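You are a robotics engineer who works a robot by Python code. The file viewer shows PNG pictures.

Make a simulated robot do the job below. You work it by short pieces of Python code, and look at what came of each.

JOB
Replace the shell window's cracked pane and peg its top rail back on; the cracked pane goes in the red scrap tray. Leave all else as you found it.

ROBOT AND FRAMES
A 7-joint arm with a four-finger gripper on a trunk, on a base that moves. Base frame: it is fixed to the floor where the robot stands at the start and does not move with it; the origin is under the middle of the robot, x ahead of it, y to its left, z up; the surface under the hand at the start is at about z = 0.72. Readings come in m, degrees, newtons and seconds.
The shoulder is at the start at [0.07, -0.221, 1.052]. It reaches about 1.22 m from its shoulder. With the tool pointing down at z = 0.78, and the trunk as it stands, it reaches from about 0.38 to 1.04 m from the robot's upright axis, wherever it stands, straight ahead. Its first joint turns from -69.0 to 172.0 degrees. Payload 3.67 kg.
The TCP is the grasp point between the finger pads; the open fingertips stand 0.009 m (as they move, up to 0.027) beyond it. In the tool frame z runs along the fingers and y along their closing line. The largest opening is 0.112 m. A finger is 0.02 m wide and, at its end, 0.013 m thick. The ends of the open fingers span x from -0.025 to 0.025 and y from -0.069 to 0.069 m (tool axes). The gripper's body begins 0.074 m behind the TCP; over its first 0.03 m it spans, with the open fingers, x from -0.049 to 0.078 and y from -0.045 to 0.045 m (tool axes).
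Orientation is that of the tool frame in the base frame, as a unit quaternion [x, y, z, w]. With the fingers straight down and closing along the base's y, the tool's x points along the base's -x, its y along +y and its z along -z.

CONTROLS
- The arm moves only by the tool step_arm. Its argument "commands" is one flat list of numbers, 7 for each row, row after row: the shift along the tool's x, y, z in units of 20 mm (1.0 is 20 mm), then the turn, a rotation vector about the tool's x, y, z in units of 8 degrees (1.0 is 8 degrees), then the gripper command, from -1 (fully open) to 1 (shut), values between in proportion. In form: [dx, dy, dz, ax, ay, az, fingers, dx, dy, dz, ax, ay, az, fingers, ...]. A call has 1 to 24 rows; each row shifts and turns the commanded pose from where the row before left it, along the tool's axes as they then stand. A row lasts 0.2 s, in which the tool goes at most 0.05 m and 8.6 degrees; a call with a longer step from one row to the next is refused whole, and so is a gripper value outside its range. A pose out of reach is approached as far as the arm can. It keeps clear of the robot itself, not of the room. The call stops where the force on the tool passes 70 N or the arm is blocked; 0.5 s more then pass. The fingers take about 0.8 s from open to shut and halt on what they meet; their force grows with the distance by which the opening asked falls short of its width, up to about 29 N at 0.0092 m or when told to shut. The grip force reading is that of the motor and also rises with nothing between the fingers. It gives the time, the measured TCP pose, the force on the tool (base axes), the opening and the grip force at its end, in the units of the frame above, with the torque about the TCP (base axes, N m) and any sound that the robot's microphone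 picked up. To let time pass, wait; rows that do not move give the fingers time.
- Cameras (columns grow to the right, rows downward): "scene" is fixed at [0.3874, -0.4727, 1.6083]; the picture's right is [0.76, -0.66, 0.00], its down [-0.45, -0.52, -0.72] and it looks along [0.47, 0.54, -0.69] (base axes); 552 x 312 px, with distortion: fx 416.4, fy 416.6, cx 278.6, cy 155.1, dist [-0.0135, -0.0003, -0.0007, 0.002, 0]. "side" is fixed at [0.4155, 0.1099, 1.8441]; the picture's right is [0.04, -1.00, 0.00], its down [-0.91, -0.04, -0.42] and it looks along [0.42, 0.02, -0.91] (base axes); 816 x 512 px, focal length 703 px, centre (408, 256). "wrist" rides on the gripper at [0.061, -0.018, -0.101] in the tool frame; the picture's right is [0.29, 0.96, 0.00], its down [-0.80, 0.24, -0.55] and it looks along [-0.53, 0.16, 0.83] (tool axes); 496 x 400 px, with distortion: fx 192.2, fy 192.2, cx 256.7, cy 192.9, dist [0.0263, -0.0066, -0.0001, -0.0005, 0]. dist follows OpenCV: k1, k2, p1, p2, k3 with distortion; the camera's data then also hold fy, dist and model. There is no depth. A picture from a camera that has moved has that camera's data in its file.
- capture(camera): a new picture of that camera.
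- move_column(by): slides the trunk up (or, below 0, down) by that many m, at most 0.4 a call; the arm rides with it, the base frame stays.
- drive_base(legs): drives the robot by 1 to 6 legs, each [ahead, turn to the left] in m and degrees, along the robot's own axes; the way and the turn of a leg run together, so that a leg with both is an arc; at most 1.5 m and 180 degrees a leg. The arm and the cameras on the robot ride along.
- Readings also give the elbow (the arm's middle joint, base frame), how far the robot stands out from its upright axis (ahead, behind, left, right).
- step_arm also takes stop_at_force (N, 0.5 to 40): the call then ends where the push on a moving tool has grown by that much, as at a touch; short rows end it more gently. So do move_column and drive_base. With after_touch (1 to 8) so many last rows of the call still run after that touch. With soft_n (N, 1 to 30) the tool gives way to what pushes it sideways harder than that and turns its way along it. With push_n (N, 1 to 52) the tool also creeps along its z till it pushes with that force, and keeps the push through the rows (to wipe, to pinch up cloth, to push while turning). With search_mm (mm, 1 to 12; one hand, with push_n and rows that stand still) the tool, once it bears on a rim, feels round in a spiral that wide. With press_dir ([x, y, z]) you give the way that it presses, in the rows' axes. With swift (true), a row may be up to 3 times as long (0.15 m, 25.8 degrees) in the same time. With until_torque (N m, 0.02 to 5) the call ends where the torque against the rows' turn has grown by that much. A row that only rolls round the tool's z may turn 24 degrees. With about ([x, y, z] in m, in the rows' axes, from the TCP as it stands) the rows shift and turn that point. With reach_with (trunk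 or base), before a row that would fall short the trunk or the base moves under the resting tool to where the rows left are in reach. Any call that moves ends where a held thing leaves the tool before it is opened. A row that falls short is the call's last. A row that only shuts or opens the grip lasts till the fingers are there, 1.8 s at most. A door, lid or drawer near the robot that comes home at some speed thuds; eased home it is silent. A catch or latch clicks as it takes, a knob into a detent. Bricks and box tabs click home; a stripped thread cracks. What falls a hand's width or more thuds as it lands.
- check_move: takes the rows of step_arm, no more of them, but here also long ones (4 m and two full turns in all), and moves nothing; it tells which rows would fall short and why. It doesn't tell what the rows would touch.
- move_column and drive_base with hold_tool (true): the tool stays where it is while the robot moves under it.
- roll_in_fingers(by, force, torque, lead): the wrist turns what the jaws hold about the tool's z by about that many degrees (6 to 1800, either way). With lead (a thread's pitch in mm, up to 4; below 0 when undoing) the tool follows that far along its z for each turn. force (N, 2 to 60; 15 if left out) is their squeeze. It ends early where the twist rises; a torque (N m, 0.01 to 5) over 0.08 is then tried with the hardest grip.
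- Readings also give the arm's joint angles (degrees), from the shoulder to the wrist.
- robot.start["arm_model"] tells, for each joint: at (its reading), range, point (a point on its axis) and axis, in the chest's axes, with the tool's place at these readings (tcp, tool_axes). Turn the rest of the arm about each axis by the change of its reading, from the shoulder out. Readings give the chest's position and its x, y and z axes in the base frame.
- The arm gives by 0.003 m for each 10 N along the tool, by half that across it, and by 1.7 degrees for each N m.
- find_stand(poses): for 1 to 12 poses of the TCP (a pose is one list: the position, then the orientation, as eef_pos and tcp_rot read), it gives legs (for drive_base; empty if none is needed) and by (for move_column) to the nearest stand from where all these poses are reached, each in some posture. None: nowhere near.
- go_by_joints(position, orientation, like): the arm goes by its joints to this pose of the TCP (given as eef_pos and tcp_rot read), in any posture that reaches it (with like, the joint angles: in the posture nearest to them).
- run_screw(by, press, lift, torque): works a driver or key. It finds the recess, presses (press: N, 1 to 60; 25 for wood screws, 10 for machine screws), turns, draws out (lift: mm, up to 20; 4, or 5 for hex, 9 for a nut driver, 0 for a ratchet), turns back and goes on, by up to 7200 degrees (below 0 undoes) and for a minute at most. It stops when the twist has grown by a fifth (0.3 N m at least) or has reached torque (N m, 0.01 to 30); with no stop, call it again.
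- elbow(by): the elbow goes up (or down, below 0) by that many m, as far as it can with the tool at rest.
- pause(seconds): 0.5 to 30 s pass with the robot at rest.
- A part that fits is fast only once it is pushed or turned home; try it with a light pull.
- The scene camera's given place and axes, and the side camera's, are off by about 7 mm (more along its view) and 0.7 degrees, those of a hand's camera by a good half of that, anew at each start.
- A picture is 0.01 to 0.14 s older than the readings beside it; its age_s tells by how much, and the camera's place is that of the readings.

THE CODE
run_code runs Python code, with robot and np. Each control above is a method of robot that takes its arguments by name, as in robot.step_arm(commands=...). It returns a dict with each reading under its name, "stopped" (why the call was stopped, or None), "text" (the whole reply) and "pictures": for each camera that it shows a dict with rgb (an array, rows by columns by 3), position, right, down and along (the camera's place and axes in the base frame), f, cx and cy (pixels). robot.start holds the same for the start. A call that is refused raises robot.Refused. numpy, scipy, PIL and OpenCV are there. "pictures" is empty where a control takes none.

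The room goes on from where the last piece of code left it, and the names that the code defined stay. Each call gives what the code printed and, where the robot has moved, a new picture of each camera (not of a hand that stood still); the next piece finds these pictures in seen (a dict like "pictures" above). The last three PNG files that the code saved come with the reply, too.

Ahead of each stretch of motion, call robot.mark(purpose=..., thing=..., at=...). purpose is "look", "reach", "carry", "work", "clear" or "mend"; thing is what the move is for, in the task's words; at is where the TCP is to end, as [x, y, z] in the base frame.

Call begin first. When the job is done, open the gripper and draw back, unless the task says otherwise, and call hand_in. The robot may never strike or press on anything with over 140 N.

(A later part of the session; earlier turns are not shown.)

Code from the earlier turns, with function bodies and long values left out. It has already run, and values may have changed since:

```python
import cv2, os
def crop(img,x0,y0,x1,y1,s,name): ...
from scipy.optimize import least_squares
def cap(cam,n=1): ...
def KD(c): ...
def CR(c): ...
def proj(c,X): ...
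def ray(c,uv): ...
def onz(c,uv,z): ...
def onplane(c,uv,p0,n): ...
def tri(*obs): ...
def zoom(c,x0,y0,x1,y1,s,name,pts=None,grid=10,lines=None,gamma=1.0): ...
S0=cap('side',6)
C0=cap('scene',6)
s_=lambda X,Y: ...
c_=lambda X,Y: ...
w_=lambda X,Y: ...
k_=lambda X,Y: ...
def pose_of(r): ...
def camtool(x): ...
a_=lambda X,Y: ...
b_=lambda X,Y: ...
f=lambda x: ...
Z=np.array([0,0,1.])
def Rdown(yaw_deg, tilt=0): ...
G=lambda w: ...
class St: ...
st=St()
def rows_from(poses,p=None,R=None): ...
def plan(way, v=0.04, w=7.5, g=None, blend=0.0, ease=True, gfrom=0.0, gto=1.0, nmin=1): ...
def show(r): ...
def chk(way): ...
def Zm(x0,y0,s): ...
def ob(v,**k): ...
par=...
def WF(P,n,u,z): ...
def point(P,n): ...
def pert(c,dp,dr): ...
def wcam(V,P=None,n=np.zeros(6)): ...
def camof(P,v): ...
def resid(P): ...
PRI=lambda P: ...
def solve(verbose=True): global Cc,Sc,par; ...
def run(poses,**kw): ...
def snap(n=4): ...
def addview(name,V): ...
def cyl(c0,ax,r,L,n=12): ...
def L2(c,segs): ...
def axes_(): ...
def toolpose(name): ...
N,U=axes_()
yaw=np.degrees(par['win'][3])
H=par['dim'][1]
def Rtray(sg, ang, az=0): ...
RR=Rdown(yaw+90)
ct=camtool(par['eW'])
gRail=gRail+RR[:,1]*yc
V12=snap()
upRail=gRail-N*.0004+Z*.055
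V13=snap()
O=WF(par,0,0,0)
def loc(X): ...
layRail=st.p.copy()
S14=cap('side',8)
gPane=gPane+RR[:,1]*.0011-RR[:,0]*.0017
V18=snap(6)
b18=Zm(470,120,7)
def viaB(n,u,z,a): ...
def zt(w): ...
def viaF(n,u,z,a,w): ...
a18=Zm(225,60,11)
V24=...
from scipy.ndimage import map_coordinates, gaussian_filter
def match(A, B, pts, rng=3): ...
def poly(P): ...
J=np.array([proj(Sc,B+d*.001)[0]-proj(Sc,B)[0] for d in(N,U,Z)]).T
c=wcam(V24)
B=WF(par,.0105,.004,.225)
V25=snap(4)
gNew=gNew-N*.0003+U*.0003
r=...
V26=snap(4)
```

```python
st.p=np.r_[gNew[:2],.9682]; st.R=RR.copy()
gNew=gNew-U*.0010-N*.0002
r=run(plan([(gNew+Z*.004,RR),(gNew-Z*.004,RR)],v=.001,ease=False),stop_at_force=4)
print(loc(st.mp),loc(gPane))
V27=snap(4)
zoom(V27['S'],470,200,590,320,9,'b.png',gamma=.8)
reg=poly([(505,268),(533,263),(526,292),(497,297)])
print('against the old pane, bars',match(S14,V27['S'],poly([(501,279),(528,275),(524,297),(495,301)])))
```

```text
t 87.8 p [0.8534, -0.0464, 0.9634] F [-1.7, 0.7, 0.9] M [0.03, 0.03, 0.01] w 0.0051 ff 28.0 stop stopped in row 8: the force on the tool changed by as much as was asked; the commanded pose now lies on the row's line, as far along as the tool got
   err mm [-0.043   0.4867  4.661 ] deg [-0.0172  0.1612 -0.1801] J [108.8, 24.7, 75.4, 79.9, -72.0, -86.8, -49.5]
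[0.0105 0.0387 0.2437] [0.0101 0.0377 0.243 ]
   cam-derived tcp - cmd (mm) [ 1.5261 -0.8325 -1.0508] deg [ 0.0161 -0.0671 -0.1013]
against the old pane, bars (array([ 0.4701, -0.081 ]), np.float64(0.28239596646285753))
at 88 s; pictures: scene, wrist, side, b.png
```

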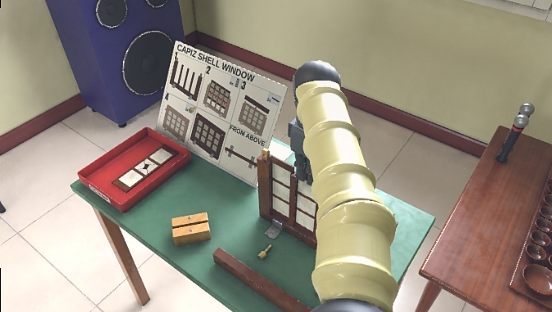

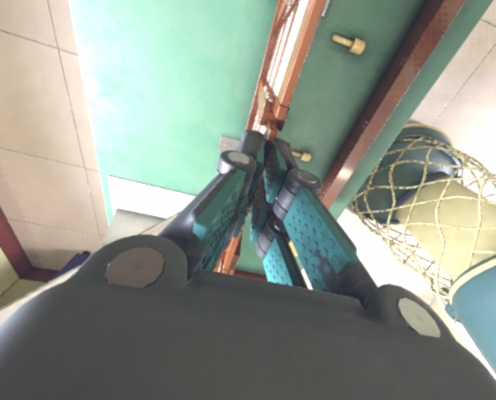

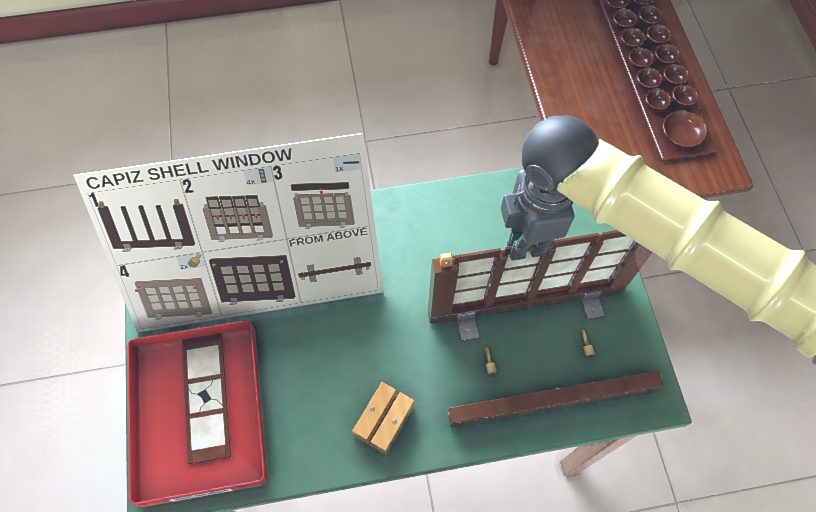

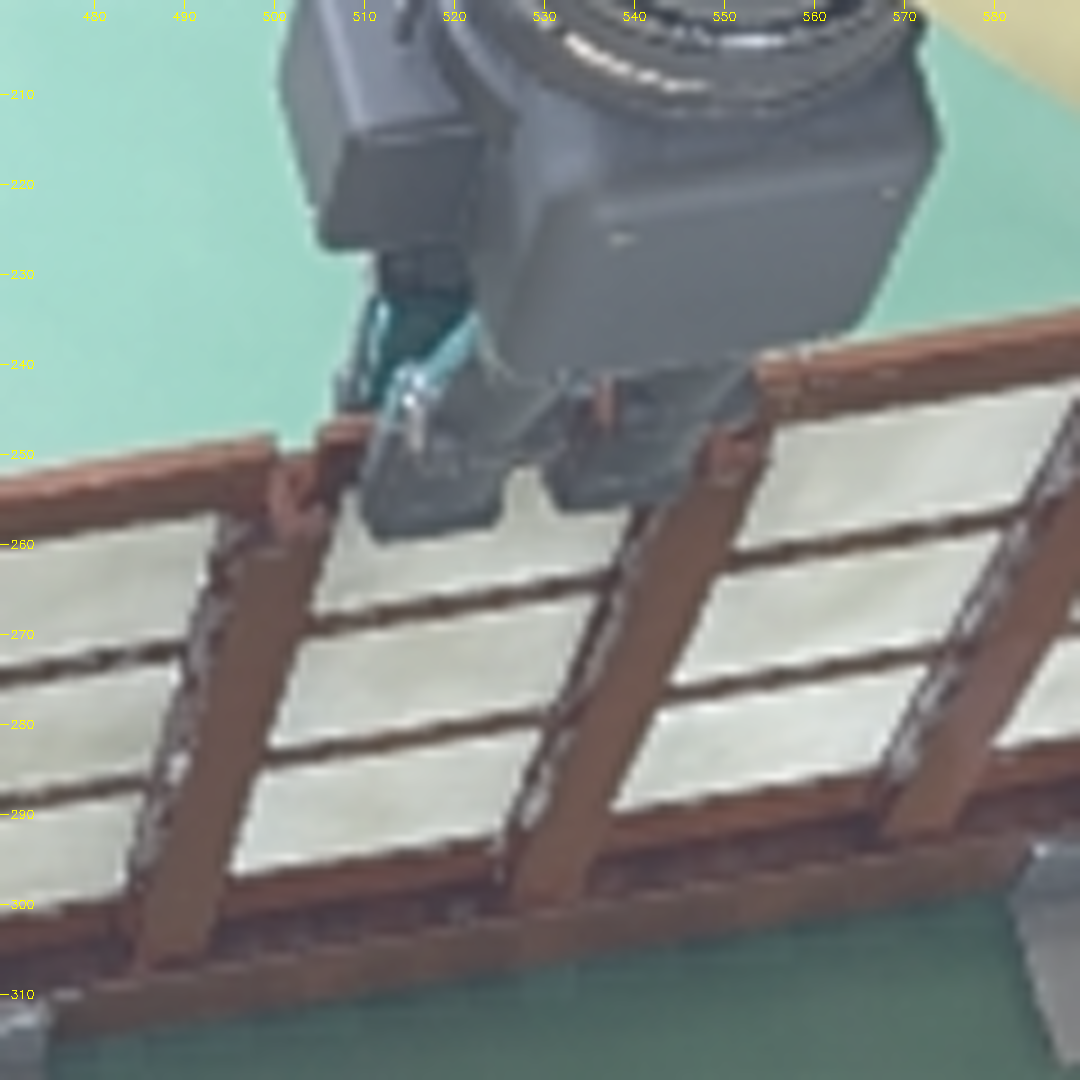

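```python
st.p=np.r_[gNew[:2],.9638]; st.R=RR.copy(); p_=st.p.copy()
robot.mark(purpose='clear',thing='new pane: let go',at=list(p_+Z*.045))
r=run([(p_,RR,G(.012)),(p_,RR,G(.024))])
robot.mark(purpose='reach',thing='top rail',at=list(layRail))
ps=plan([(p_+Z*.055,RR),(WF(par,-.11,.015,.29),RR),(WF(par,-.168,0,.14),RR),(layRail+Z*.034,RR)],v=.04,blend=.028,g=G(.046),gfrom=.1,gto=.6)
print([tuple(np.round(loc(p),3)[[0,2]].tolist()) for p,_,_ in ps])
r=run(ps); print(r['elbow'])
V28=snap(6)
zoom(V28['W'],170,0,380,290,4,'a.png',gamma=.8,pts=proj(ct,[[x,y,.033] for x in(-.12,-.06,0,.04,.075) for y in(-.0122,.0122)]))
zoom(V28['S'],430,225,690,440,5,'b.png',gamma=.8)
```

```text
t 88.8 p [0.8548, -0.0471, 0.9624] F [0.0, 0.3, -0.3] M [-0.01, 0.0, 0.01] w 0.0243 ff 0.1 stop None
   err mm [ 1.357  -0.2133 -1.4   ] deg [ 0.1439  0.1783 -0.108 ] J [108.8, 24.6, 75.3, 79.7, -71.9, -86.8, -49.6]
[(0.01, 0.263), (0.002, 0.292), (-0.028, 0.296), (-0.065, 0.293), (-0.1, 0.287), (-0.121, 0.262), (-0.134, 0.227), (-0.148, 0.192), (-0.161, 0.157), (-0.168, 0.12), (-0.168, 0.082), (-0.168, 0.071)]
t 92.4 p [0.6875, -0.1219, 0.792] F [0.8, -1.0, 0.1] M [0.01, -0.02, 0.0] w 0.0464 ff 0.1 stop None
   err mm [0.3578 0.0189 1.2   ] deg [-0.1955  0.305  -0.2691] J [103.8, 40.7, 67.9, 110.8, -84.4, -74.3, -34.6]
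[0.4776, -0.5329, 1.14]
   cam-derived tcp - cmd (mm) [ 3.3237 -0.9473  0.7538] deg [-0.0597  0.21   -0.2241]
at 92 s; pictures: scene, wrist, side, a.png, b.png
```

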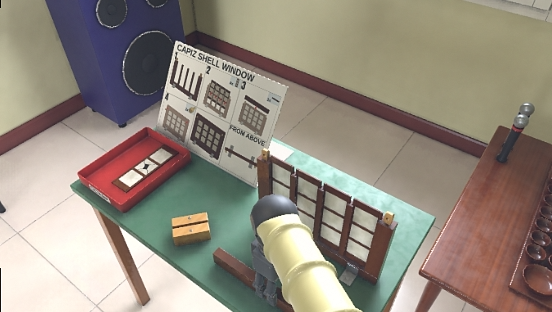

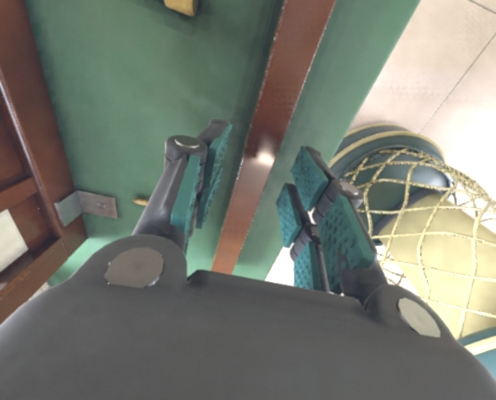

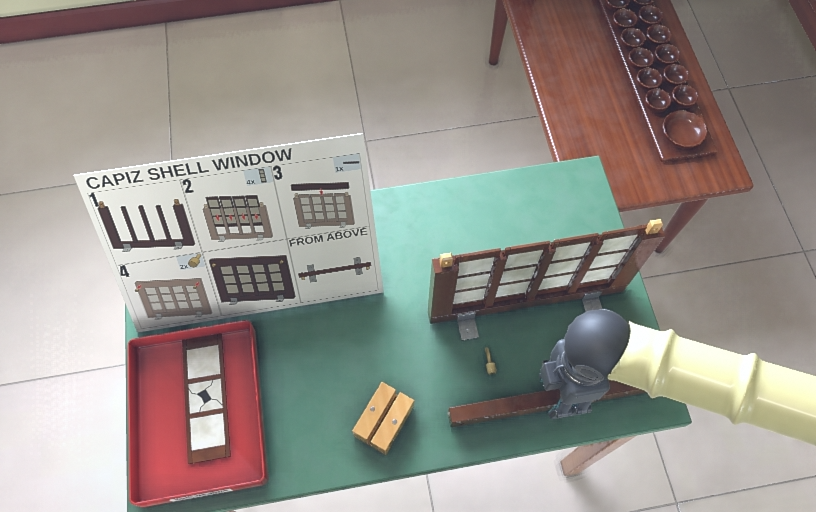

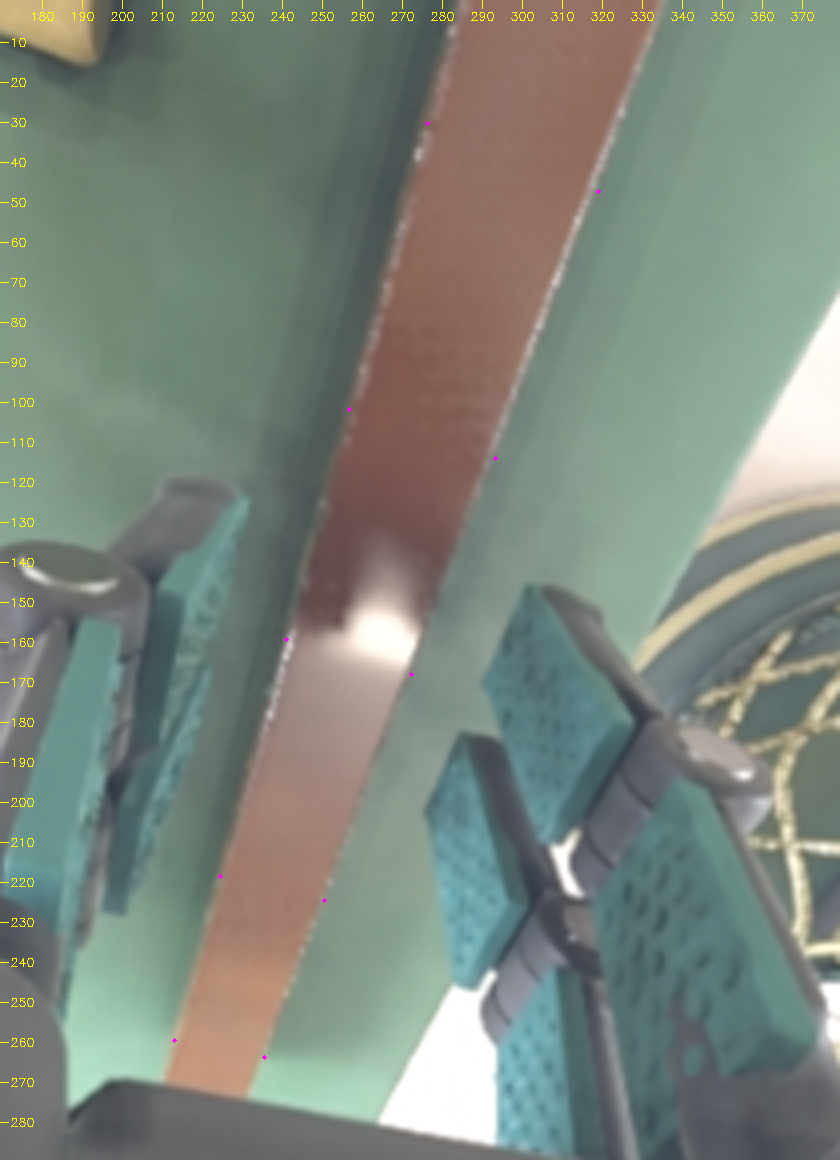

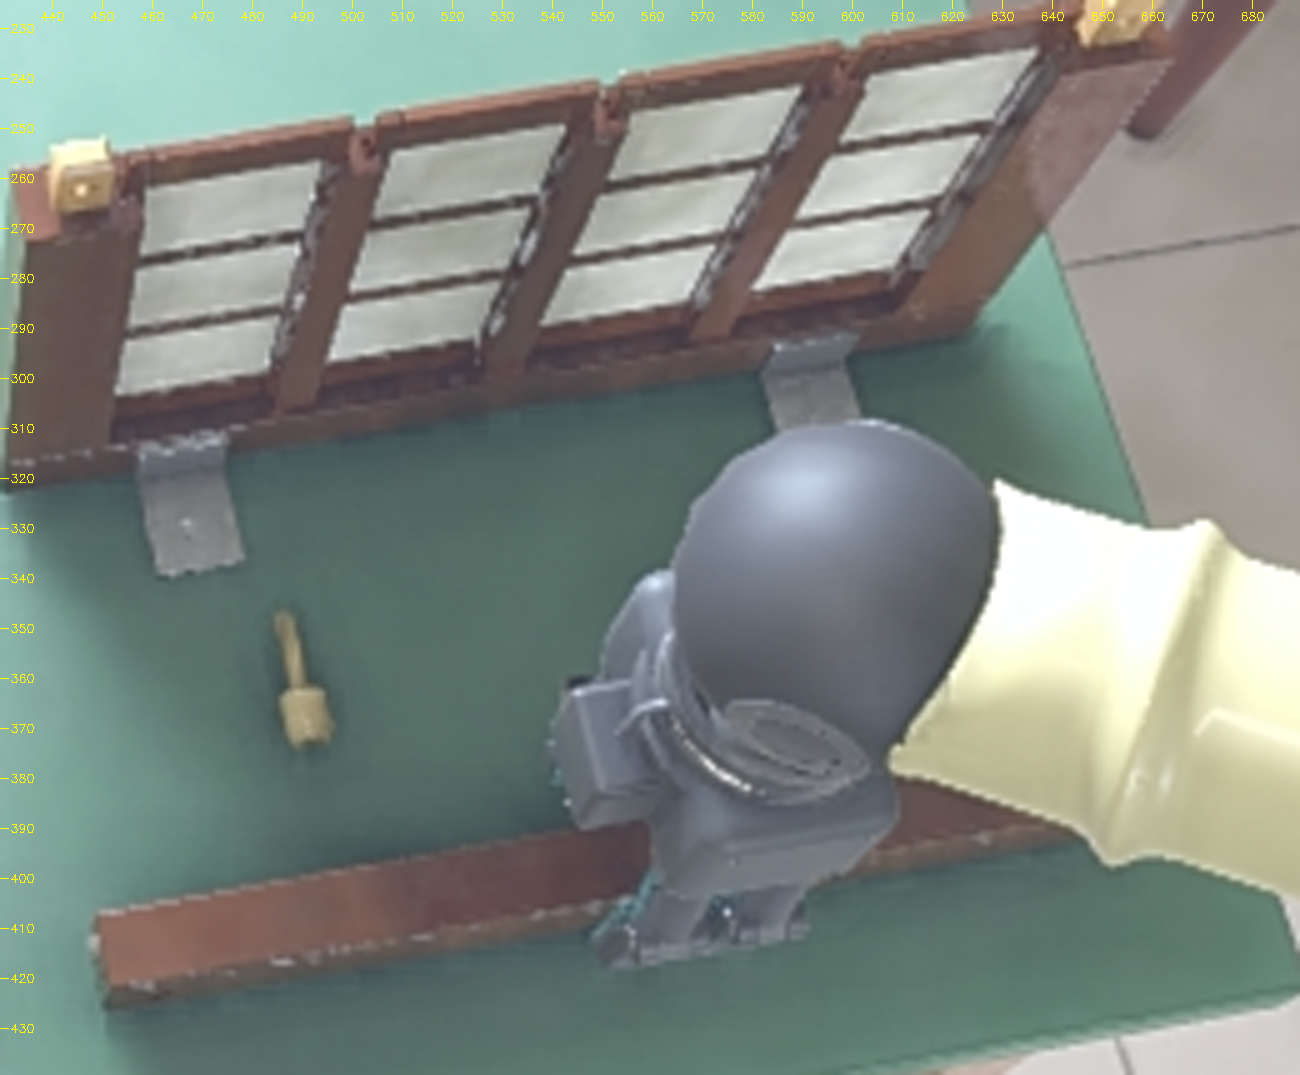

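```python
g2=layRail-Z*.0008
r=run(plan([(g2+Z*.015,RR),(g2,RR)],v=.015,g=G(.036),blend=.005))
r=run([(g2,RR,1.)]*3); print(r.get('mean force'))
if .022<r['gripper_width']<.027:
    robot.mark(purpose='carry',thing='top rail: back onto the window',at=list(gRail))
    hov=upRail-Z*.010
    ps=plan([(WF(par,-.168,0,.13),RR),(WF(par,-.09,0,H+.058),RR),(upRail+Z*.008,RR),(hov,RR)],v=.034,blend=.025)
    print([tuple(np.round(loc(p),3)[[0,2]].tolist()) for p,_,_ in ps])
    r=run(ps); print(r['elbow'])
    V29=snap(8)
    zoom(V29['S'],420,170,720,340,5,'a.png',gamma=.8)
    zoom(V29['W'],170,0,380,290,4,'b.png',gamma=.8)
    zoom(V29['C'],240,110,430,290,6,'c.png',gamma=.8)
```

```text
t 93.5 p [0.6872, -0.1212, 0.7574] F [0.7, 1.0, -0.4] M [0.0, -0.01, 0.01] w 0.0368 ff 0.1 stop None
   err mm [0.0578 0.7189 1.4   ] deg [-0.0345  0.3224 -0.3413] J [101.8, 40.1, 66.4, 110.5, -86.6, -72.2, -34.0]
t 94.5 p [0.6874, -0.1199, 0.7561] F [0.3, 0.2, 1.8] M [0.2, 0.05, 0.0] w 0.0239 ff 29.1 stop None
   err mm [0.2578 2.0189 0.1   ] deg [-0.0344  0.3222 -0.2691] J [101.8, 40.1, 66.4, 110.5, -86.6, -72.2, -34.1]
[0.3, 0.05, 0.84]
[(-0.168, 0.052), (-0.168, 0.084), (-0.167, 0.116), (-0.161, 0.147), (-0.148, 0.176), (-0.135, 0.205), (-0.123, 0.235), (-0.11, 0.264), (-0.097, 0.293), (-0.076, 0.31), (-0.045, 0.312), (-0.013, 0.314), (0.01, 0.306), (0.01, 0.297)]
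t 97.9 p [0.8633, -0.084, 1.0185] F [-0.2, -0.4, -0.4] M [-0.03, -0.03, 0.02] w 0.0239 ff 28.8 stop None
   err mm [1.7604 0.2188 2.1731] deg [ 0.1611  0.0172 -0.2691] J [112.1, 26.5, 75.6, 77.7, -69.8, -90.1, -53.3]
[0.516, -0.4187, 1.2224]
   cam-derived tcp - cmd (mm) [ 3.2629 -1.3502  1.6276] deg [ 0.2671 -0.0135 -0.2666]
at 98 s; pictures: scene, wrist, side, a.png, b.png, c.png
```

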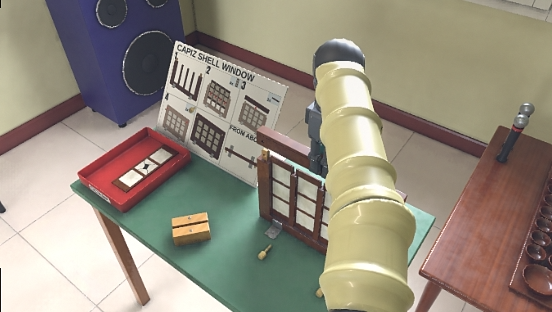

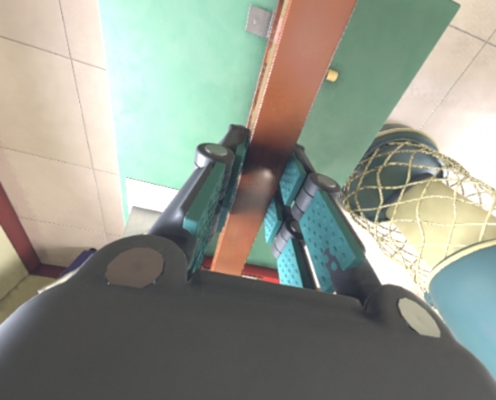

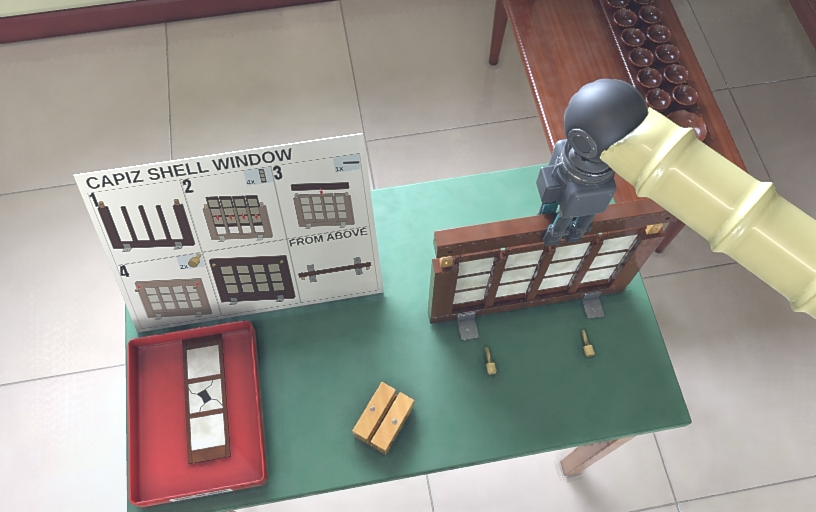

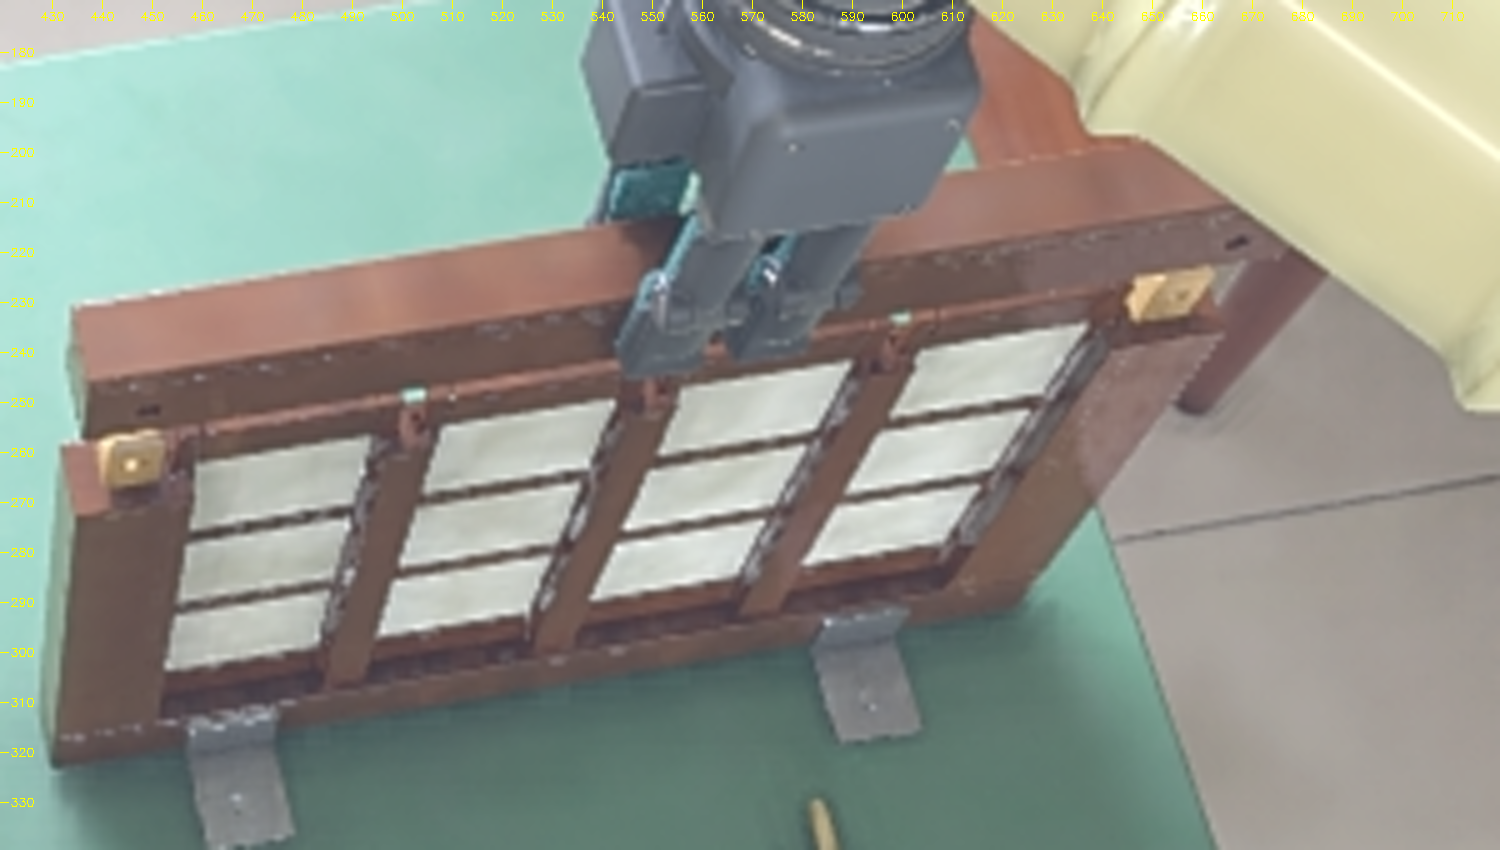

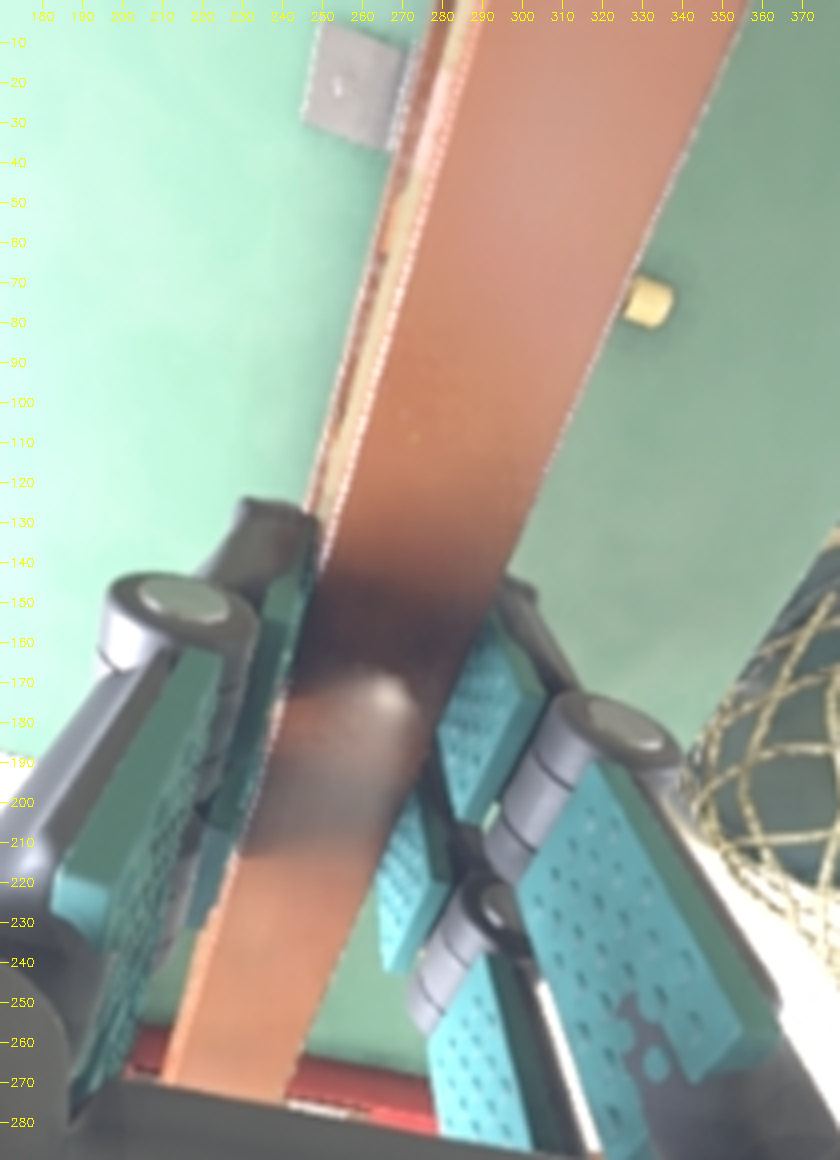

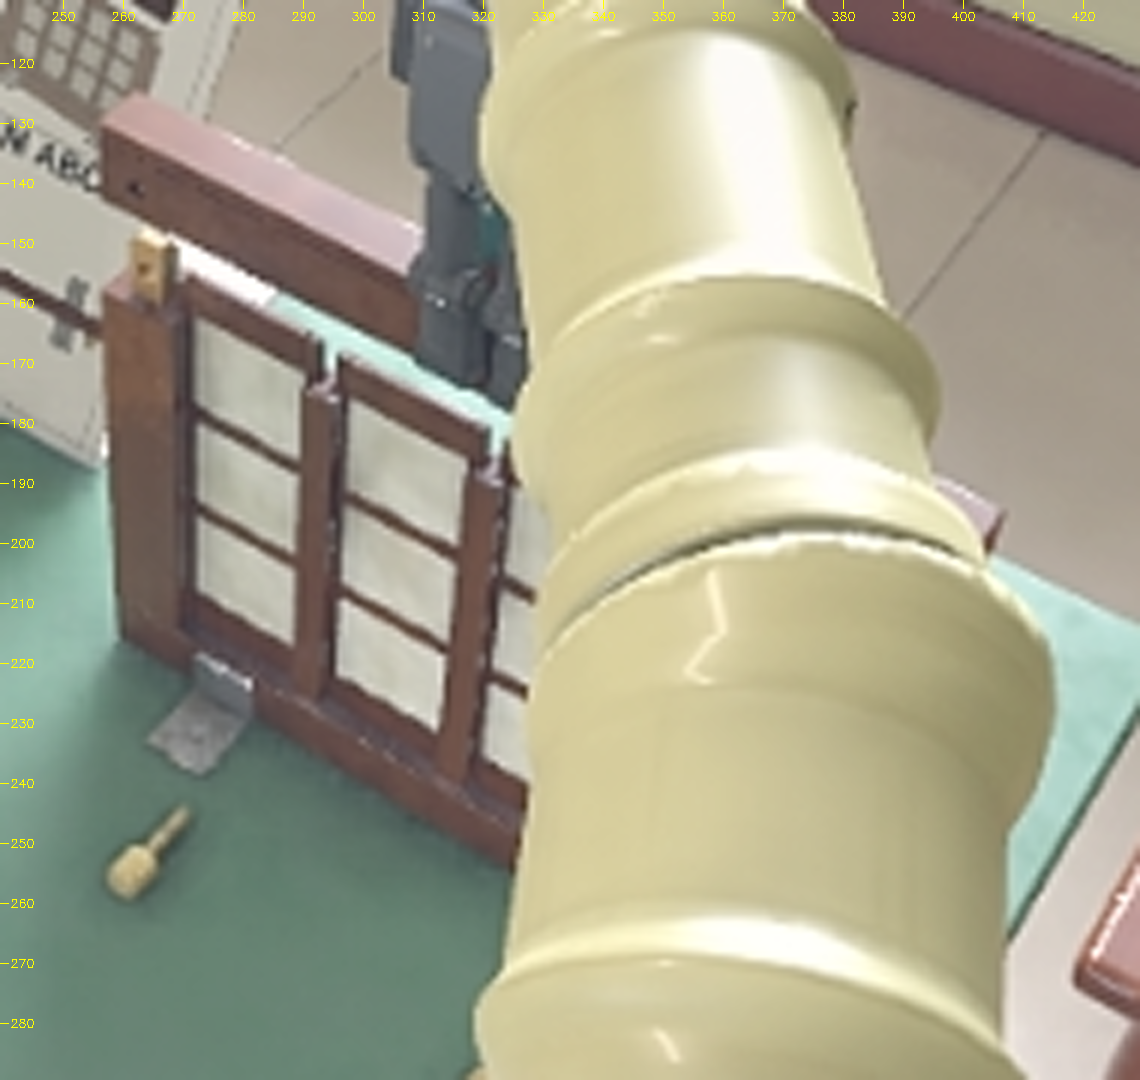

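```python
a13=Zm(420,170,5)
dL,eL=match(V13['S'],V29['S'],poly([a13(55,280),a13(260,250),a13(260,375),a13(160,408),a13(60,410)]),4)
dR,eR=match(V13['S'],V29['S'],poly([a13(1150,195),a13(1235,195),a13(1275,225),a13(1262,240),a13(1150,246)]),4)
dR2,eR2=match(V13['S'],V29['S'],poly([a13(980,140),a13(1040,130),a13(1100,200),a13(1100,240),a13(980,250)]),4)
print(dL,eL,dR,eR,dR2,eR2)
for nm,B in[('L',WF(par,0,.16,.30)),('R',WF(par,0,-.154,.285))]:
    print(nm,np.array([proj(Sc,B+d*.001)[0]-proj(Sc,B)[0] for d in(N,U,Z)]).T)
c29=Zm(240,110,6); 
for nm,q in[('TFL',(102,119)),('hole',(135,187)),('BFL',(103,199))]: print(nm,loc(onplane(Cc,c29(*q),O,N)))
print('left hole tri',loc(tri((Cc,c29(135,187)),(Sc,a13(149,411)))[0]),'TFL',loc(tri((Cc,c29(102,119)),(Sc,a13(89,382)))[0]),'TBR',loc(onplane(Cc,c29(1004,515),O+N*.0235,N)))
print('at start TFL',loc(tri((Cc,c_(83,116)),(Sc,s_(97,373)))[0]),'TBR',loc(onplane(Cc,c_(1098,568),O+N*.0235,N)))
```

```text
[0.0696 2.4792] 0.08496123546172726 [-2.0564  3.1662] 0.5290232032938833 [-0.0648  2.9042] 0.3108100074967109
L [[-0.1502 -0.7439  0.0405]
 [-0.6726  0.1186 -0.3307]]
R [[-0.2402 -0.6963  0.2493]
 [-0.6327  0.1114 -0.3467]]
TFL [0.     0.1676 0.3034]
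hole [0.     0.1532 0.2781]
BFL [-0.      0.1687  0.2639]
left hole tri [0.0004 0.1536 0.2776] TFL [0.0022 0.1704 0.2998] TBR [ 0.0235 -0.172   0.2965]
at start TFL [0.0008 0.1711 0.2514] TBR [ 0.0235 -0.1713  0.2506]
at 98 s; pictures: none, as the robot has not moved
```

```python
RR2=Rdown(yaw+90.2); seat=upRail-Z*.055+N*.0002
robot.mark(purpose='work',thing='top rail: seat it on the tenons',at=list(seat))
r=run(plan([(seat+Z*.034,RR2),(seat-Z*.007,RR2)],v=.0025,ease=False),stop_at_force=6)
print(loc(st.mp),loc(V12['p']))
V30=snap(6)
zoom(V30['S'],420,170,720,340,5,'a.png',gamma=.8)
zoom(V30['C'],240,120,340,230,10,'c.png',gamma=.8)
```

```text
t 102.2 p [0.8624, -0.0845, 0.9718] F [-2.6, 0.1, -2.9] M [0.01, 0.06, -0.07] w 0.0239 ff 28.5 stop stopped in row 19: the force on the tool changed by as much as was asked; the commanded pose now lies on the row's line, as far along as the tool got
   err mm [ 0.665  -0.3234  7.4731] deg [ 0.2329  0.1068 -0.0578] J [109.5, 27.1, 74.9, 79.4, -71.7, -87.5, -52.8]
[ 0.0112 -0.0005  0.2521] [ 0.0104 -0.0004  0.2517]
   cam-derived tcp - cmd (mm) [ 1.1243 -0.0754  1.0447] deg [ 0.0236  0.0686 -0.0548]
at 102 s; pictures: scene, wrist, side, a.png, c.png
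```

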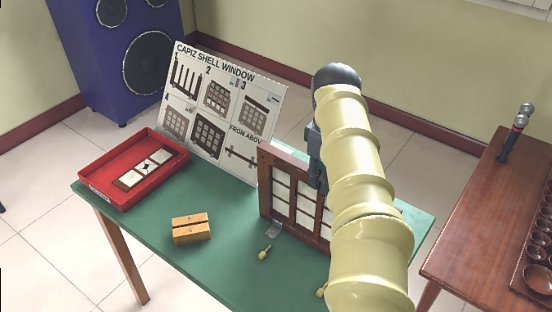

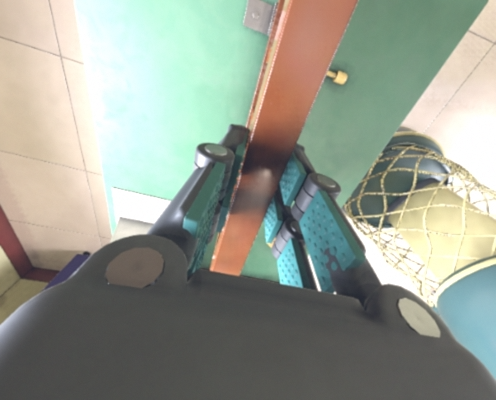

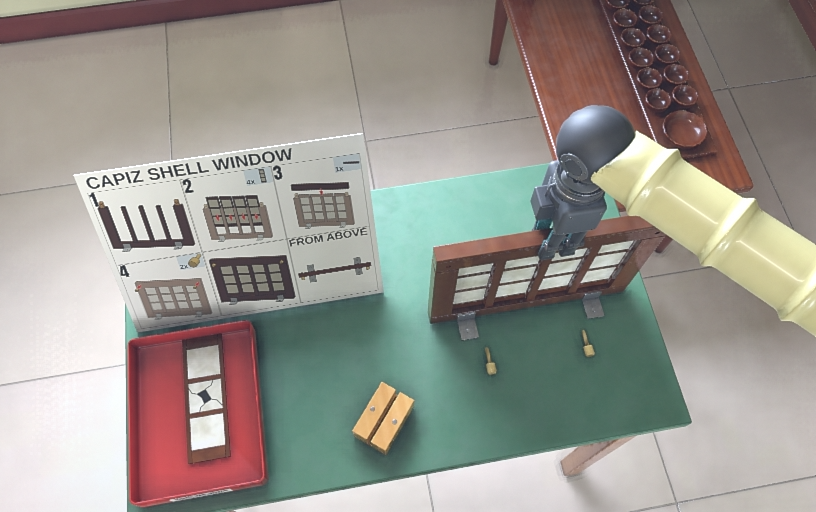

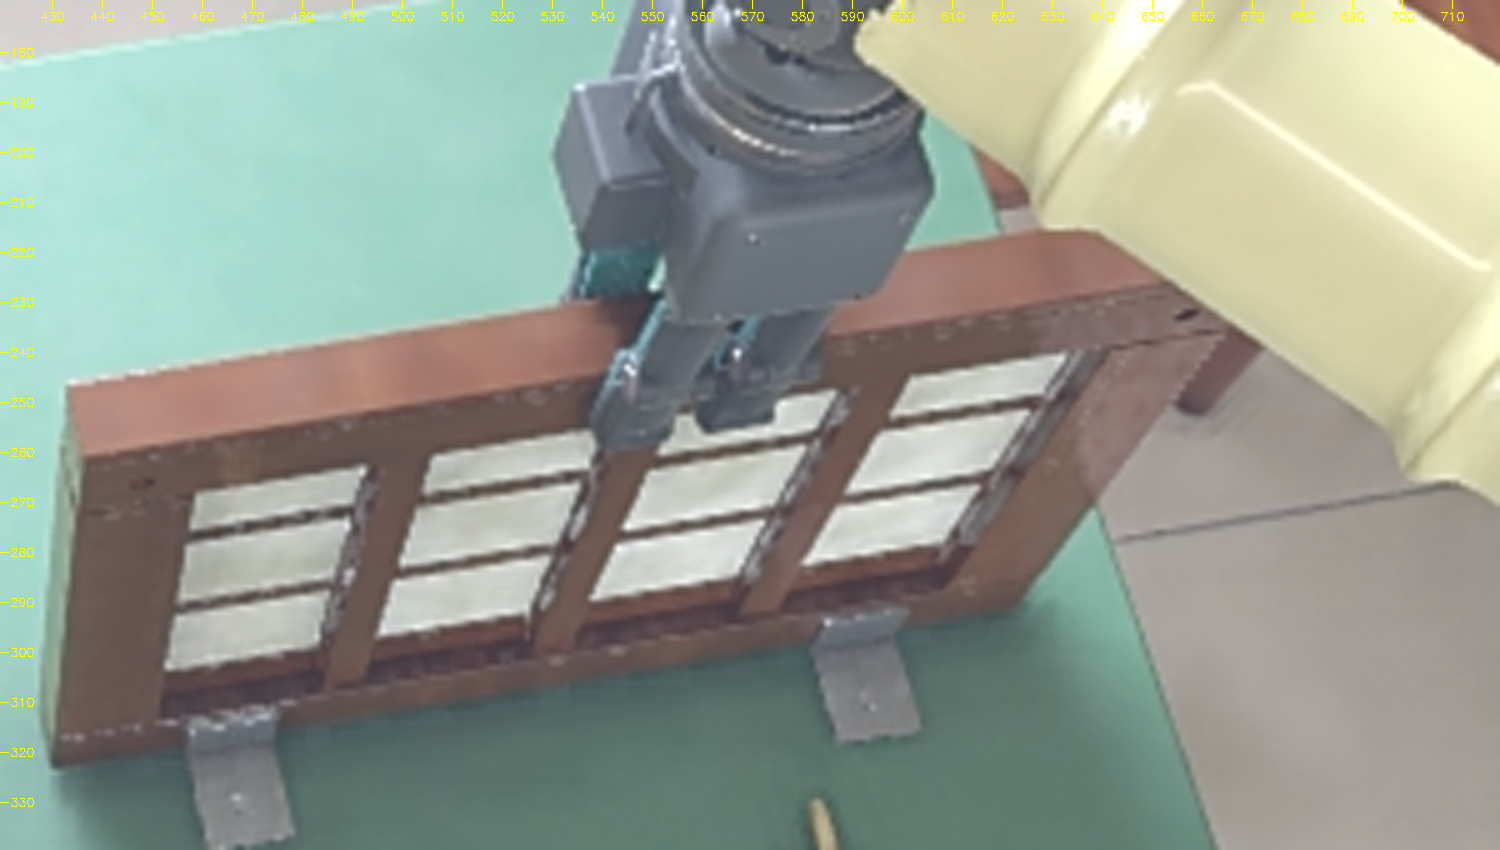

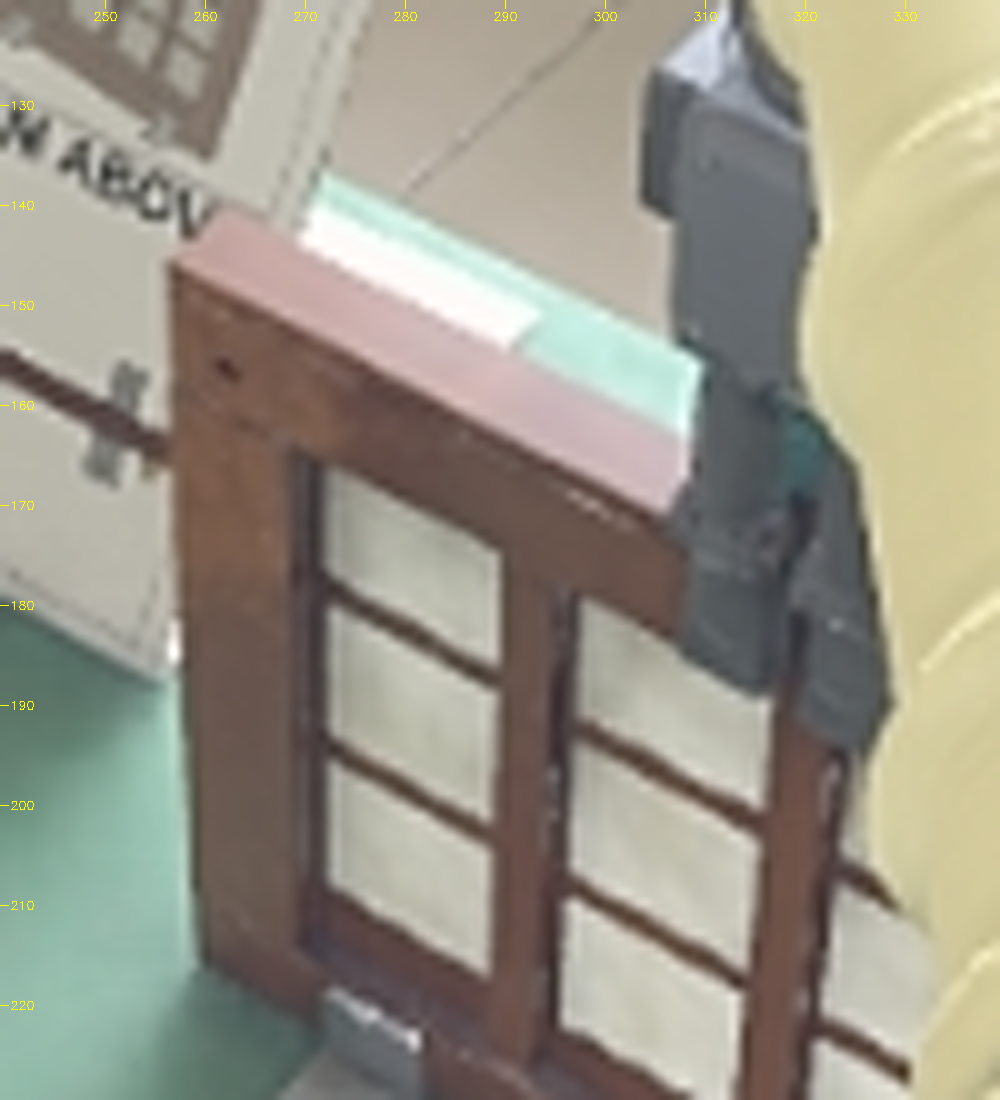

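```python
st.p=np.r_[seat[:2],.9710]; st.R=RR2.copy()
pp=st.p-N*.0004-Z*.0035
r=run([(st.p-N*.0004-Z*.0018,RR2,1.),(pp,RR2,1.),(pp,RR2,1.),(pp,RR2,1.)]); print(r.get('mean force'))
V31=snap(6)
def railcheck(S,C=None):
    print('left end',match(S0,S,poly([(428,243),(480,236),(480,258),(428,264)])),'right',match(S0,S,poly([(602,216),(616,214),(616,238),(602,240)])))
    if C: print('scene left',match(C0,C,poly([(254,143),(262,138),(290,152),(284,162),(257,149)])))
railcheck(V31['S'],V31['C'])
```

```text
t 103.0 p [0.8614, -0.0843, 0.9725] F [-1.1, -0.4, 2.1] M [0.03, 0.09, -0.06] w 0.0239 ff 29.0 stop None
   err mm [ 0.0559 -0.0389  5.    ] deg [ 0.2154  0.2679 -0.0578] J [109.4, 27.0, 74.8, 79.4, -71.7, -87.5, -52.8]
[-1.26, -1.03, 2.69]
   cam-derived tcp - cmd (mm) [3.0001 1.2375 4.6618] deg [ 0.1222  0.265  -0.09  ]
left end (array([ 0.1047, -0.4217]), np.float64(0.10495480606296585)) right (array([ 0.9586, -0.5518]), np.float64(0.11718367674951251))
scene left (array([ 0.1037, -0.1545]), np.float64(0.11219312417846186))
at 103 s; pictures: scene, wrist, side
```

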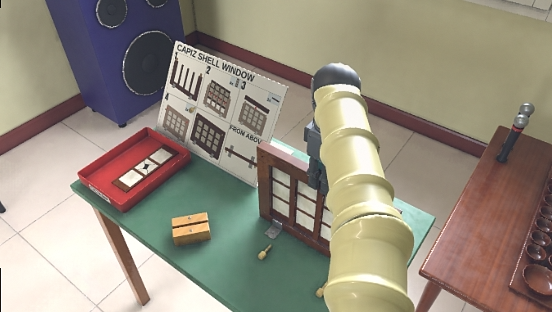

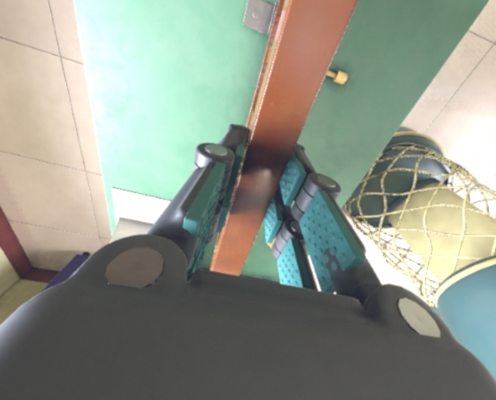

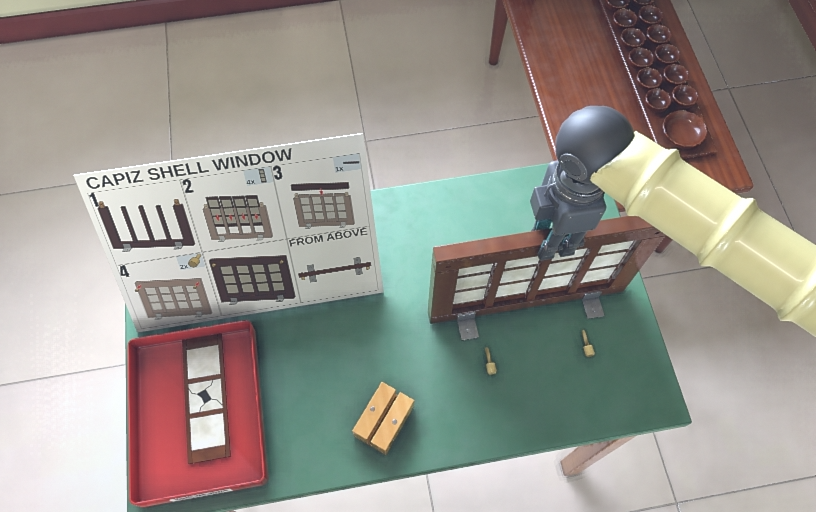

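```python
st.p=np.r_[pp[:2],.9712]
r=run([(st.p-N*.0002,RR2,1.)]*5,push_n=15); print(r['text'])
V32=snap(6); railcheck(V32['S'],V32['C'])
zoom(V32['S'],420,200,690,290,6,'a.png',gamma=.8)
zoom(V12['S'],420,200,690,290,6,'b.png',gamma=.8)
```

```text
t 104.2 p [0.8612, -0.0843, 0.9724] F [0.1, 0.1, 14.4] M [0.01, 0.05, -0.01] w 0.0239 ff 29.3 stop None
   err mm [0.0514 0.0033 1.2   ] deg [ 0.2504 -0.0543 -0.0578] J [109.5, 27.1, 74.6, 79.5, -71.8, -87.1, -52.8]
t: 104.2
eef_pos: [0.8612, -0.0843, 0.9724]
tcp_rot: [0.779, -0.627, -0.001, -0.002]
wrist_force: [0.1, 0.1, 14.4]
mean force: [1.6, -0.44, 13.19]
moment: [0.01, 0.05, -0.01]
gripper_width: 0.0239
finger_force: 29.3
joint angles: [109.5, 27.1, 74.6, 79.5, -71.8, -87.1, -52.8]
elbow: [0.5243, -0.4305, 1.2043]
joints allow a turn about the tool's z of: [270.0, -120.0]
trunk travel left (down, up): [-0.501, 0.339]
robot x, y, heading: [-0.0009, -0.0017, 0.2]
stands out: [0.918, 0.28, 0.3, 0.52]
chest position: [-0.0014, 0.0003, 1.0529]
chest axes: [[1.0, 0.0001, 0.0007], [-0.0001, 1.0, 0.0002], [-0.0007, -0.0002, 1.0]]
   cam-derived tcp - cmd (mm) [ 2.2862  0.5625 -0.6002] deg [ 0.0035 -0.0361  0.0533]
left end (array([ 0.1837, -0.4582]), np.float64(0.11149920648625346)) right (array([ 1.6132, -0.6929]), np.float64(0.12648466032909375))
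scene left (array([ 0.1179, -0.1512]), np.float64(0.11161163847454501))
at 104 s; pictures: scene, wrist, side, a.png, b.png
```

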